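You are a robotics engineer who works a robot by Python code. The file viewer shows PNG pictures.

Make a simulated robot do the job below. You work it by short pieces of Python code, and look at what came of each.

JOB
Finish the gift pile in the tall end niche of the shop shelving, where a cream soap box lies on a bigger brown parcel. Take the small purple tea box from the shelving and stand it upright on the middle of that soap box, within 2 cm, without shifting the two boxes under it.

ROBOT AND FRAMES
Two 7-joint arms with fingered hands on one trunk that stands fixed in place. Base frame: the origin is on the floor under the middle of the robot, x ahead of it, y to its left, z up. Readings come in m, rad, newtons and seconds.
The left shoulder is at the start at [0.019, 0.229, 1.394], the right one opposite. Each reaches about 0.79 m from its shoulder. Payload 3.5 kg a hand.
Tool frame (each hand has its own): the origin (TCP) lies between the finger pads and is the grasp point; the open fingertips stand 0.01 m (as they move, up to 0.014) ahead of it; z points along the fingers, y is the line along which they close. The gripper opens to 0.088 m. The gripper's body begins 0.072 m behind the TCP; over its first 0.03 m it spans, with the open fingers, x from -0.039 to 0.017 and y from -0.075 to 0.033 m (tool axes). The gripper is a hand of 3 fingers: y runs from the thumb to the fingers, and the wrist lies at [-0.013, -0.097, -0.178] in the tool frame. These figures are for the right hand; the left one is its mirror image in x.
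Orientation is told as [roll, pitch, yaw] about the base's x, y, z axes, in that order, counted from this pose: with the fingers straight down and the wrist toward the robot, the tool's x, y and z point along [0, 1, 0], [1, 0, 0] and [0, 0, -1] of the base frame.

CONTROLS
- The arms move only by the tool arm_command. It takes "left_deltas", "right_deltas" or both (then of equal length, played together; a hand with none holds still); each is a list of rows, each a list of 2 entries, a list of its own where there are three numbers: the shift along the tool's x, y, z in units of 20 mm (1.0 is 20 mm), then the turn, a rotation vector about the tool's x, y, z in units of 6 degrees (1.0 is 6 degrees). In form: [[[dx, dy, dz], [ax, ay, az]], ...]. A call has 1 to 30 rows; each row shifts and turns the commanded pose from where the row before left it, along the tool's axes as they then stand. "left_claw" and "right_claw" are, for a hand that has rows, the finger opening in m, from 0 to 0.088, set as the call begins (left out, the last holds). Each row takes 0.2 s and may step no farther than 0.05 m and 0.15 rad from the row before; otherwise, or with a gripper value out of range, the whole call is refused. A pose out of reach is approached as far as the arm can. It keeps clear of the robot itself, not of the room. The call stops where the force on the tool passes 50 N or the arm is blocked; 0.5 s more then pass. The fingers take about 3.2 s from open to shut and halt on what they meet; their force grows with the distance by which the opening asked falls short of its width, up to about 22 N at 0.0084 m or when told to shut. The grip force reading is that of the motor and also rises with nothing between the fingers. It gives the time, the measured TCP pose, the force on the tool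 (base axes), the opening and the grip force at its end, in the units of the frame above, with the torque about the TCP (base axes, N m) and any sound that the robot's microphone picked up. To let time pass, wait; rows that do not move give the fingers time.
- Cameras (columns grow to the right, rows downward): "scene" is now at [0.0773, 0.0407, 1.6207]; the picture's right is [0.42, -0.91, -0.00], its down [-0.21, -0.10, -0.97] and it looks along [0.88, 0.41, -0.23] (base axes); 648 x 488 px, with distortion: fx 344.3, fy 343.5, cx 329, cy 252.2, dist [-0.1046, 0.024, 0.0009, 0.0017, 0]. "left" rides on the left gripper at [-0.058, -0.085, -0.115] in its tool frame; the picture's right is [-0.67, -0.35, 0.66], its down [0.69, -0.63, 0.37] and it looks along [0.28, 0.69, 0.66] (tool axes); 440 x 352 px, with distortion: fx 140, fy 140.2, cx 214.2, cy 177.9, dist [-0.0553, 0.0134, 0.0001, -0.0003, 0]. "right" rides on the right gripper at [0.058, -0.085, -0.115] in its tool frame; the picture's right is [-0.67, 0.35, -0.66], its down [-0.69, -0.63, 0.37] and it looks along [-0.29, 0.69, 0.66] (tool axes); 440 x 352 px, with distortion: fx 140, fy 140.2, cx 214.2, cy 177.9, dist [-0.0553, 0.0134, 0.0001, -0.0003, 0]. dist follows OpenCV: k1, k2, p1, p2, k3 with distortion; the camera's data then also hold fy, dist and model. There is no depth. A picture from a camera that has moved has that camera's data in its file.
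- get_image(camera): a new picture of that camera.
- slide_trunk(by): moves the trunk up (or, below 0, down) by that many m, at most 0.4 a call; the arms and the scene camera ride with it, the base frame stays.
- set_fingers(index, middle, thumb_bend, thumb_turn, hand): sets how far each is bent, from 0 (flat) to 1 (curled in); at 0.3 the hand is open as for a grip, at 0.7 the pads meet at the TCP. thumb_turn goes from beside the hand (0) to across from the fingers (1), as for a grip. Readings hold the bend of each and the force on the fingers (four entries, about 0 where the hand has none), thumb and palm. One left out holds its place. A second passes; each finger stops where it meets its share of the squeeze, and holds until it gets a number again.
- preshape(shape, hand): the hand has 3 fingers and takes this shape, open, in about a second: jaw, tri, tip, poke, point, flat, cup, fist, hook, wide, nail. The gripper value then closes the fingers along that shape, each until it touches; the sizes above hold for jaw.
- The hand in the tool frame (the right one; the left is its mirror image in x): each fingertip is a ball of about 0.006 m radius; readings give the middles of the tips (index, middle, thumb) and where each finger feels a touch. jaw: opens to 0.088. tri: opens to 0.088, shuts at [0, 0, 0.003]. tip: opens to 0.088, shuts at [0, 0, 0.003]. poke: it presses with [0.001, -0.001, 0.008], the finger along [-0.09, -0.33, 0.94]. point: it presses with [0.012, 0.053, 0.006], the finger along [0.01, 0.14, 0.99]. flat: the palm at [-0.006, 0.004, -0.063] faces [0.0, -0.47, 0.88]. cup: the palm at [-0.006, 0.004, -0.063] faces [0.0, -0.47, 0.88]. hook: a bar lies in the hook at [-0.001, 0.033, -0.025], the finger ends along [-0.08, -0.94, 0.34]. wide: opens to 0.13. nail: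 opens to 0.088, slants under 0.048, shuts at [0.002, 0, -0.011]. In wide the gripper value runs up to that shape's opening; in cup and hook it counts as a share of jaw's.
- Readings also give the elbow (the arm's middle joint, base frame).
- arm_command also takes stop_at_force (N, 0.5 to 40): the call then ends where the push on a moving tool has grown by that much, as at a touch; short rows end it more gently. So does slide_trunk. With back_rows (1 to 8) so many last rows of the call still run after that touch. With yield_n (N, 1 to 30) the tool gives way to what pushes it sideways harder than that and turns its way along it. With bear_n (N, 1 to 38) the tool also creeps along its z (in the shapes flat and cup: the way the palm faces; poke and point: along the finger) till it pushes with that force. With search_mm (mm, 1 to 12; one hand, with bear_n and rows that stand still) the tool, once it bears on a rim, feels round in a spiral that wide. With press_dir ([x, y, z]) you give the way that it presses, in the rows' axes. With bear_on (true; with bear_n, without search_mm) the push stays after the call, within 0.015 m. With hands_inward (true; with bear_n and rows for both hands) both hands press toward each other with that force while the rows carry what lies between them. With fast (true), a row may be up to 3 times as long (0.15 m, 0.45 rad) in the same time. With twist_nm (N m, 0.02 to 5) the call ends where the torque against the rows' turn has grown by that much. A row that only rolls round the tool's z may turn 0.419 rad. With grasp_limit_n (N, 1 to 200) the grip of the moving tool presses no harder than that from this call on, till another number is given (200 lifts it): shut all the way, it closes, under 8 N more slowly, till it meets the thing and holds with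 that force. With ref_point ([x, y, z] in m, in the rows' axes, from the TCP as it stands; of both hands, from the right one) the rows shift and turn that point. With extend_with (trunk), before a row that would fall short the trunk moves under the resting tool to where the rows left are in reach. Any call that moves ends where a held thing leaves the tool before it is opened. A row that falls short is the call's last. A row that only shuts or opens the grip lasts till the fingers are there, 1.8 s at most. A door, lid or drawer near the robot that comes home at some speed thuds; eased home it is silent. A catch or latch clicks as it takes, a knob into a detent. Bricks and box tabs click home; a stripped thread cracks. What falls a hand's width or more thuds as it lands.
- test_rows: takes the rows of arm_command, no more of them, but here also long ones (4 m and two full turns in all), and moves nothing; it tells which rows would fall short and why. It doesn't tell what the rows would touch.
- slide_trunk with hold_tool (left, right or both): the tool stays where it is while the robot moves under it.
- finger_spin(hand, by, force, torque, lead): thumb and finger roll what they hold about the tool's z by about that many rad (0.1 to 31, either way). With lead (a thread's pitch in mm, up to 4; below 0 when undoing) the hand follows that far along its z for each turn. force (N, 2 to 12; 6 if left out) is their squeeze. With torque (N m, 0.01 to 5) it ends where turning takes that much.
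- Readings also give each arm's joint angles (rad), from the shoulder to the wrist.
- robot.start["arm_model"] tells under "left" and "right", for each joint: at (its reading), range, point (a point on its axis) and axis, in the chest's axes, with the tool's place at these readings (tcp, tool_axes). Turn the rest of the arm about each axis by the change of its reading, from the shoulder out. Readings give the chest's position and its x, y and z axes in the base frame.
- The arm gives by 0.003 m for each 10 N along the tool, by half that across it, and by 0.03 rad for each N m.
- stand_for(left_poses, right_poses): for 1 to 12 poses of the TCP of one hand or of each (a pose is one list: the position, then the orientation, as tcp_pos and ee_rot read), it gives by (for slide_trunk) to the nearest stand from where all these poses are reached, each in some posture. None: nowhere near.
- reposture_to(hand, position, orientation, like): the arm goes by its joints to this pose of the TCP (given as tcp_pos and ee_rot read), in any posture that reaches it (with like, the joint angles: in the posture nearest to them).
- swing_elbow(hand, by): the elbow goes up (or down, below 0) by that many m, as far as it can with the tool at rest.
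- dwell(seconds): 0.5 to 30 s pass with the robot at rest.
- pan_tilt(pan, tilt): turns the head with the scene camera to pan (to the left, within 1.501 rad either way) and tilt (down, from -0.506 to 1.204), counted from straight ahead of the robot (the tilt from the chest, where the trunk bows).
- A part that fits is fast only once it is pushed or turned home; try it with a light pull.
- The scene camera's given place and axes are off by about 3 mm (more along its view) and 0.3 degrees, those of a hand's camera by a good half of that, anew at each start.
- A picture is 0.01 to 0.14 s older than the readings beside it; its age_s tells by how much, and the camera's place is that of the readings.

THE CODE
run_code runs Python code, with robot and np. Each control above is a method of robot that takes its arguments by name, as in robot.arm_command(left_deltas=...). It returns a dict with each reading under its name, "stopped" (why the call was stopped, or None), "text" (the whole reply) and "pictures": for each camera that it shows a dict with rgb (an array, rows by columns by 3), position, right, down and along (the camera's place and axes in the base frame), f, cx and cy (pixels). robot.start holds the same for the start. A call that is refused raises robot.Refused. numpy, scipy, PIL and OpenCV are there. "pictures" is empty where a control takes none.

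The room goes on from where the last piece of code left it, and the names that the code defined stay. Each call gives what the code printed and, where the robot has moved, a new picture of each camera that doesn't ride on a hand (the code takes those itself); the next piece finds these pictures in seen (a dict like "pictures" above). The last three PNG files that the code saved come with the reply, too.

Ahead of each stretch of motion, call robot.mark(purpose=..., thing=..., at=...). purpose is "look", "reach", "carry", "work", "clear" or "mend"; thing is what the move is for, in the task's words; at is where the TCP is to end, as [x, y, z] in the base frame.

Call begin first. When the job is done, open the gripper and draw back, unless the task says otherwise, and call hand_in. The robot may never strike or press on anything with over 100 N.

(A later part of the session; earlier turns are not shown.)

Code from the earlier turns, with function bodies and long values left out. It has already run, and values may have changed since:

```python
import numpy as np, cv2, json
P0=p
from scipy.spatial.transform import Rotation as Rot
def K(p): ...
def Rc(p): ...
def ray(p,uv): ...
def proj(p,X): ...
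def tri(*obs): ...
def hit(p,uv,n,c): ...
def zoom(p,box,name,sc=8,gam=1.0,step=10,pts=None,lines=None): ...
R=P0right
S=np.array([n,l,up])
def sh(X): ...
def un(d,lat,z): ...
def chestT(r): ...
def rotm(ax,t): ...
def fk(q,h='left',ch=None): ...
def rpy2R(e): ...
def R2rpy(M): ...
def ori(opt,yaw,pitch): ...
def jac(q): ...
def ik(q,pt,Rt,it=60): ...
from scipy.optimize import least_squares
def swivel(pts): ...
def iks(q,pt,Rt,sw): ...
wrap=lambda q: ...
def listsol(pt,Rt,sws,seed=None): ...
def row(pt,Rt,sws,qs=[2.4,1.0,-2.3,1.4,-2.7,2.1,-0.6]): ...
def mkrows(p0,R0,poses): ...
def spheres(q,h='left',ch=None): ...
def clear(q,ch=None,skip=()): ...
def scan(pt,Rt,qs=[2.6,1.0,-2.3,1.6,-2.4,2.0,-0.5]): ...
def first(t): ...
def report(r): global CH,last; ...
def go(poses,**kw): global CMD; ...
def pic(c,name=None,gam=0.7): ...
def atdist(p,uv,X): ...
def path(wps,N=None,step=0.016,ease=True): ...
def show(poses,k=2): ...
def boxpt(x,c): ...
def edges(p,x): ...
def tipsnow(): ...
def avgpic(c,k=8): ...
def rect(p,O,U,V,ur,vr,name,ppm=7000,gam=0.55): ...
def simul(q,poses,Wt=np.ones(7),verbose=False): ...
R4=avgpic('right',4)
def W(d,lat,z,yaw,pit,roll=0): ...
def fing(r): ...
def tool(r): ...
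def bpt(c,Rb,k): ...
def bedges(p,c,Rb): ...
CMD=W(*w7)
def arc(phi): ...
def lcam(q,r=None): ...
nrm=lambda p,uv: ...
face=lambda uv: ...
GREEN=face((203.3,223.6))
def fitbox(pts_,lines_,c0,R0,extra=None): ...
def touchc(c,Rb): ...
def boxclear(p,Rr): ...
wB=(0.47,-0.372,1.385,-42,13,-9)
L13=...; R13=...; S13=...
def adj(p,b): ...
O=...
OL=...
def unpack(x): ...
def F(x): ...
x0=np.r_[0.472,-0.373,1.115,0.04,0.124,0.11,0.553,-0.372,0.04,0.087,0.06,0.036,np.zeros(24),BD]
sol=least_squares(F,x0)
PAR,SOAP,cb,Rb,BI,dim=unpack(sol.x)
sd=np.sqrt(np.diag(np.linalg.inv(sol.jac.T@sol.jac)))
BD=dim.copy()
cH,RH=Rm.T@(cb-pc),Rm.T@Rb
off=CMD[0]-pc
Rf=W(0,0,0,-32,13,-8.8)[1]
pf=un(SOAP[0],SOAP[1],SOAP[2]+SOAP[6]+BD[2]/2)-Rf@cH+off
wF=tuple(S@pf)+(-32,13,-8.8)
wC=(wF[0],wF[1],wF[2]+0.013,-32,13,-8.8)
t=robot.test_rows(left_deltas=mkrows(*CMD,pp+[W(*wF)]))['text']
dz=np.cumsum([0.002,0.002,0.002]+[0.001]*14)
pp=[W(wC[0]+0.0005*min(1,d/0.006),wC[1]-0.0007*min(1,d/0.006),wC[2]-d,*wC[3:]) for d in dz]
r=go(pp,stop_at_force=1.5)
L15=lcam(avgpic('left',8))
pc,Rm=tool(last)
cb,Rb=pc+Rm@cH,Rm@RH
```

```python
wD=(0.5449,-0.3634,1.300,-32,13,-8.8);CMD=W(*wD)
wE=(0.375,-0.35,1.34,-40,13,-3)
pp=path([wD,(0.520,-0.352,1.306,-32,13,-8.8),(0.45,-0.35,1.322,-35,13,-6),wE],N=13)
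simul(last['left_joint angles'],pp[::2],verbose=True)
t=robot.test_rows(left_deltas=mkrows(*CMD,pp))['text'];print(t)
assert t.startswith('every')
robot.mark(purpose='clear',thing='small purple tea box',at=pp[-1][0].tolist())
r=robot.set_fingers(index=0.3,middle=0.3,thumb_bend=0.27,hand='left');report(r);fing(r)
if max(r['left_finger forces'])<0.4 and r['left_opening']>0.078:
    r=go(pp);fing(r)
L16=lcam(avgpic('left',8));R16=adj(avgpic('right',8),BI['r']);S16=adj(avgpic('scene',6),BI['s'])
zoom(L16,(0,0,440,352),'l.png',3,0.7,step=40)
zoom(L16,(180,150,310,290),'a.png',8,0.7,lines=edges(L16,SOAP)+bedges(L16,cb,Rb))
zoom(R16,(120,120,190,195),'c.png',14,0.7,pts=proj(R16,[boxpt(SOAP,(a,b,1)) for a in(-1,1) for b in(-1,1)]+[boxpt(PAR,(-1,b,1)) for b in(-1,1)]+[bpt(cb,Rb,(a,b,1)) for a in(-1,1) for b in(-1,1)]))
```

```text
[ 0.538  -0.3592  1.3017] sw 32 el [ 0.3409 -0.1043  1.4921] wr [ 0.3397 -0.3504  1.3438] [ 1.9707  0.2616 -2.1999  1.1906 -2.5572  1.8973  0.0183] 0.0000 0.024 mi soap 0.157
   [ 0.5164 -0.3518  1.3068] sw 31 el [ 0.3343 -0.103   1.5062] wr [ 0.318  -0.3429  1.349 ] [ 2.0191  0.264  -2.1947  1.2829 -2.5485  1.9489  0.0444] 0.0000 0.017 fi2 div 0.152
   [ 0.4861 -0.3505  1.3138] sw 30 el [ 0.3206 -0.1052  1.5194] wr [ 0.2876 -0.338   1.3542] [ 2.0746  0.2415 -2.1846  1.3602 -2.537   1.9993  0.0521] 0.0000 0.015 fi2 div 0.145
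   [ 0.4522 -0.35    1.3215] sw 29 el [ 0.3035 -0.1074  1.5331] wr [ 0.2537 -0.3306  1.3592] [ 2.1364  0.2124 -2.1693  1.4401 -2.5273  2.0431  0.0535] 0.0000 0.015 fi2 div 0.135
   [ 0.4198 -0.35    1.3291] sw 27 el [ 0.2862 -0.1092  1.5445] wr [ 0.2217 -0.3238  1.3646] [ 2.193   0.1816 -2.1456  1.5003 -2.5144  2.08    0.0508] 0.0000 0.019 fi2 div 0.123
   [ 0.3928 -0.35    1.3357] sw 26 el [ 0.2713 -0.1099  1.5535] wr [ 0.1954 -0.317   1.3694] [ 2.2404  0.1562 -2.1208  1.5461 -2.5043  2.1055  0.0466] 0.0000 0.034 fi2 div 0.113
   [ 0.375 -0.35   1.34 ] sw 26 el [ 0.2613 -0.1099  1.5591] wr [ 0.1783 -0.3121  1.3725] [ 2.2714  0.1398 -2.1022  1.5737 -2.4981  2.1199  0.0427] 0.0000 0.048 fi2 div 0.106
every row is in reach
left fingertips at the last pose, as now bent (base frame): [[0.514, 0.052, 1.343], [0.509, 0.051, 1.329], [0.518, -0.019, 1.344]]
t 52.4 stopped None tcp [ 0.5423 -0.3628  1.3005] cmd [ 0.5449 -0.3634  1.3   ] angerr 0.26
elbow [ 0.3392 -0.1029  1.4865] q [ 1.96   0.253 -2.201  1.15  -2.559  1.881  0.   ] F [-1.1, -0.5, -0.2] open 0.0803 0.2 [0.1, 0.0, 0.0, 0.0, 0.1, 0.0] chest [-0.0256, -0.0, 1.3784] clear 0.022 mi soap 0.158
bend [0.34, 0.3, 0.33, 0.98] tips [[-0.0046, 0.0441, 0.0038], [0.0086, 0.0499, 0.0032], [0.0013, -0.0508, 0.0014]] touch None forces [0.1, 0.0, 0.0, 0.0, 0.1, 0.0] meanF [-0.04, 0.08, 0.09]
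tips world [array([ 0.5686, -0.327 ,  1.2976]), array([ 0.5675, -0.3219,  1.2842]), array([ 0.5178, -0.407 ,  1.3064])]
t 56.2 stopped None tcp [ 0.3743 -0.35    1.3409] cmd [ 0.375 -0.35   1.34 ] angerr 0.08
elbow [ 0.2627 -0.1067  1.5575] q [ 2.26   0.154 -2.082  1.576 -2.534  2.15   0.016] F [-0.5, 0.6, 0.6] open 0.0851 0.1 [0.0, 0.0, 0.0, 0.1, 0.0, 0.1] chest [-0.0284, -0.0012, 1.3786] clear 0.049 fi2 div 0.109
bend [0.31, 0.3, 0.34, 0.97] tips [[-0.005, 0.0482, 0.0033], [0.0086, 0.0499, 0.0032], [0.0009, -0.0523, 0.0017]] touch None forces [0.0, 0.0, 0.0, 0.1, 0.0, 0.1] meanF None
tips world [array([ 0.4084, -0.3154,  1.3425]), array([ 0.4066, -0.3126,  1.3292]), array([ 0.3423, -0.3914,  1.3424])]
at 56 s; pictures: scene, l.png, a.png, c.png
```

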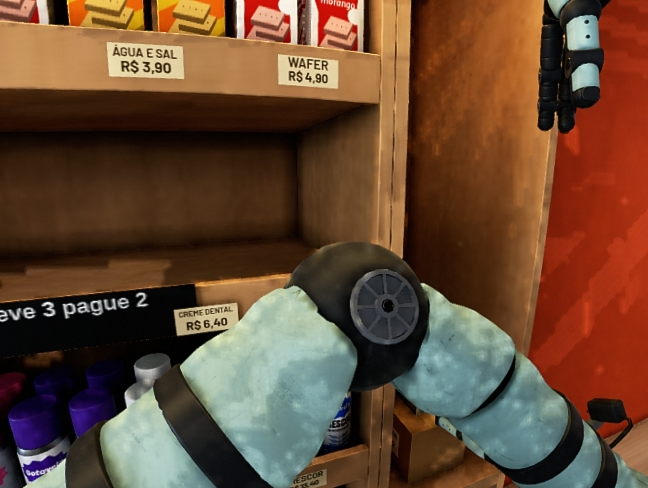

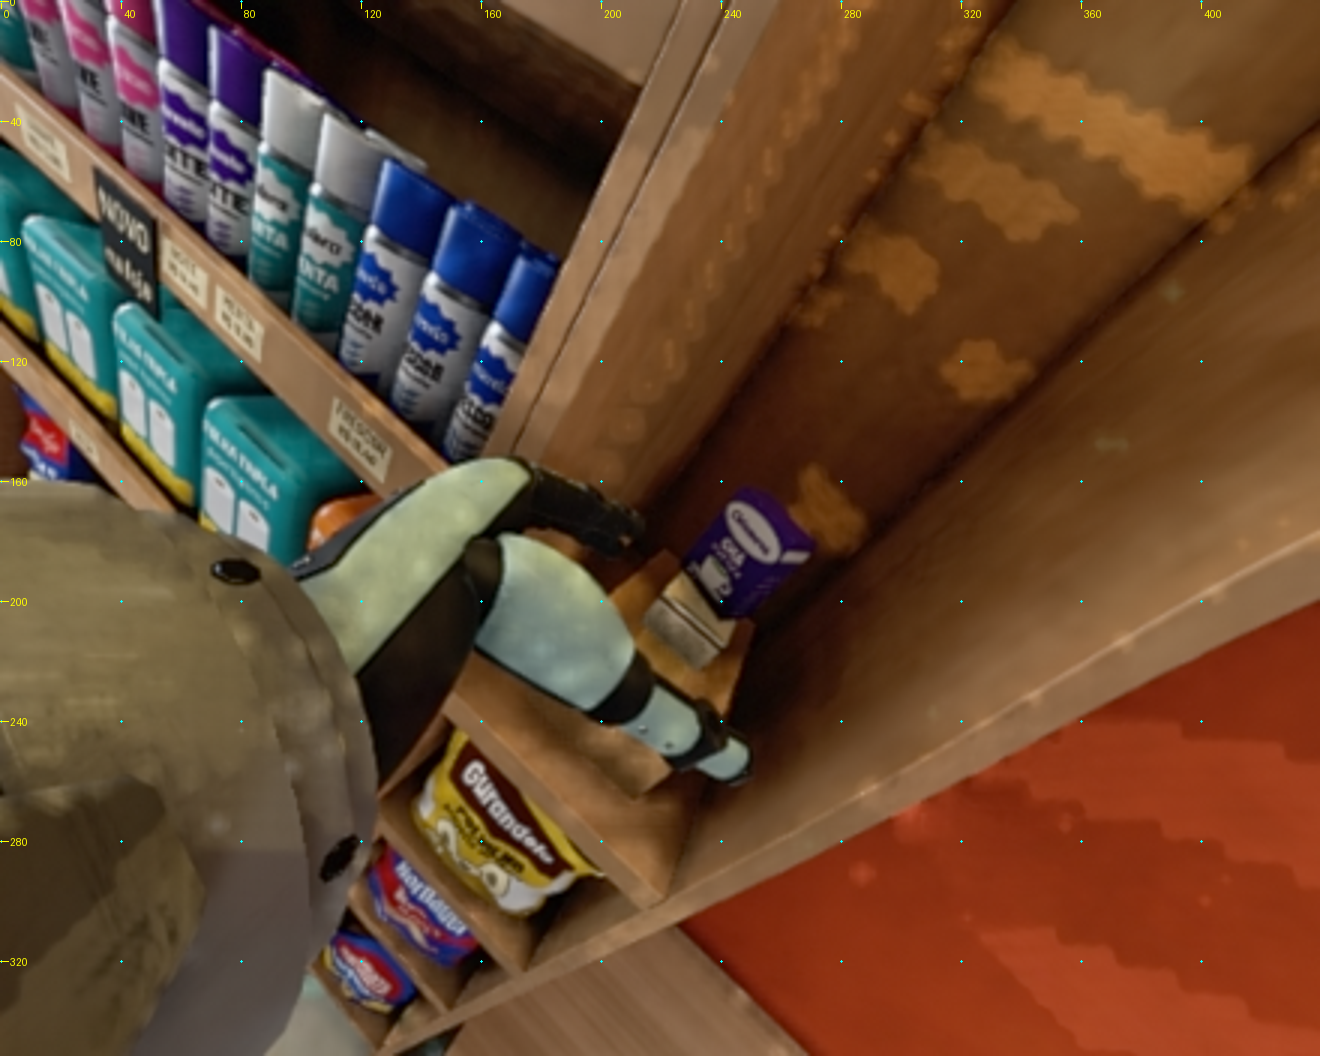

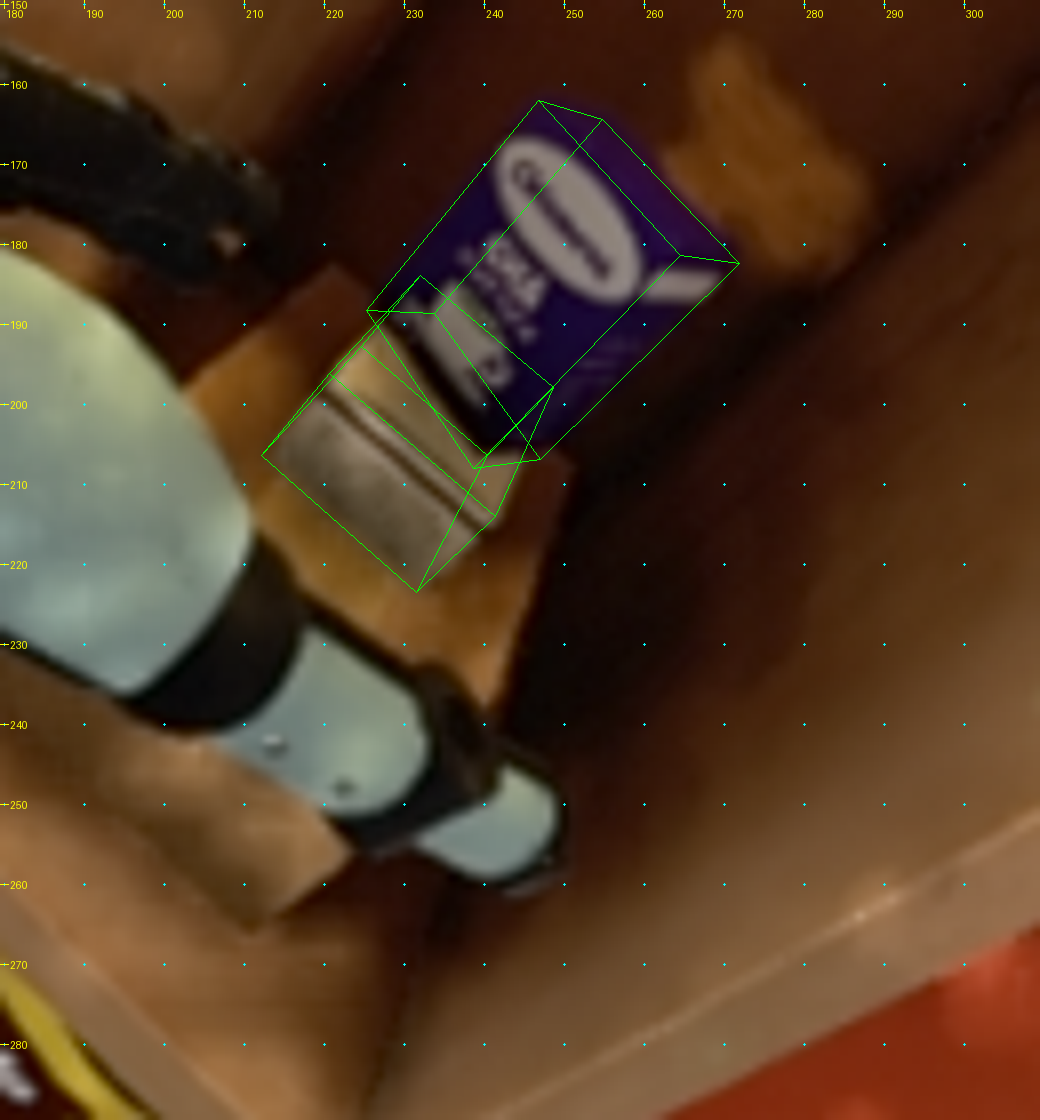

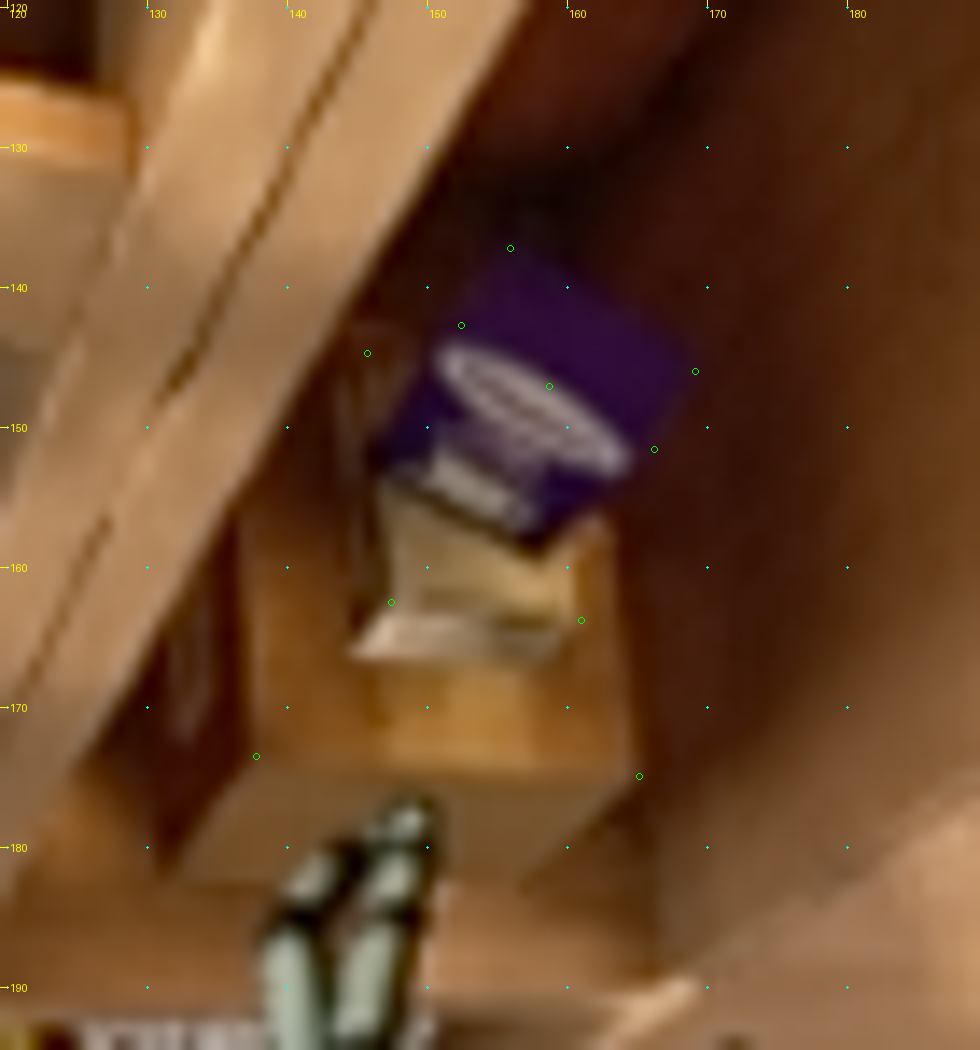

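Request:
hand_in()

```text
Handed in.
```

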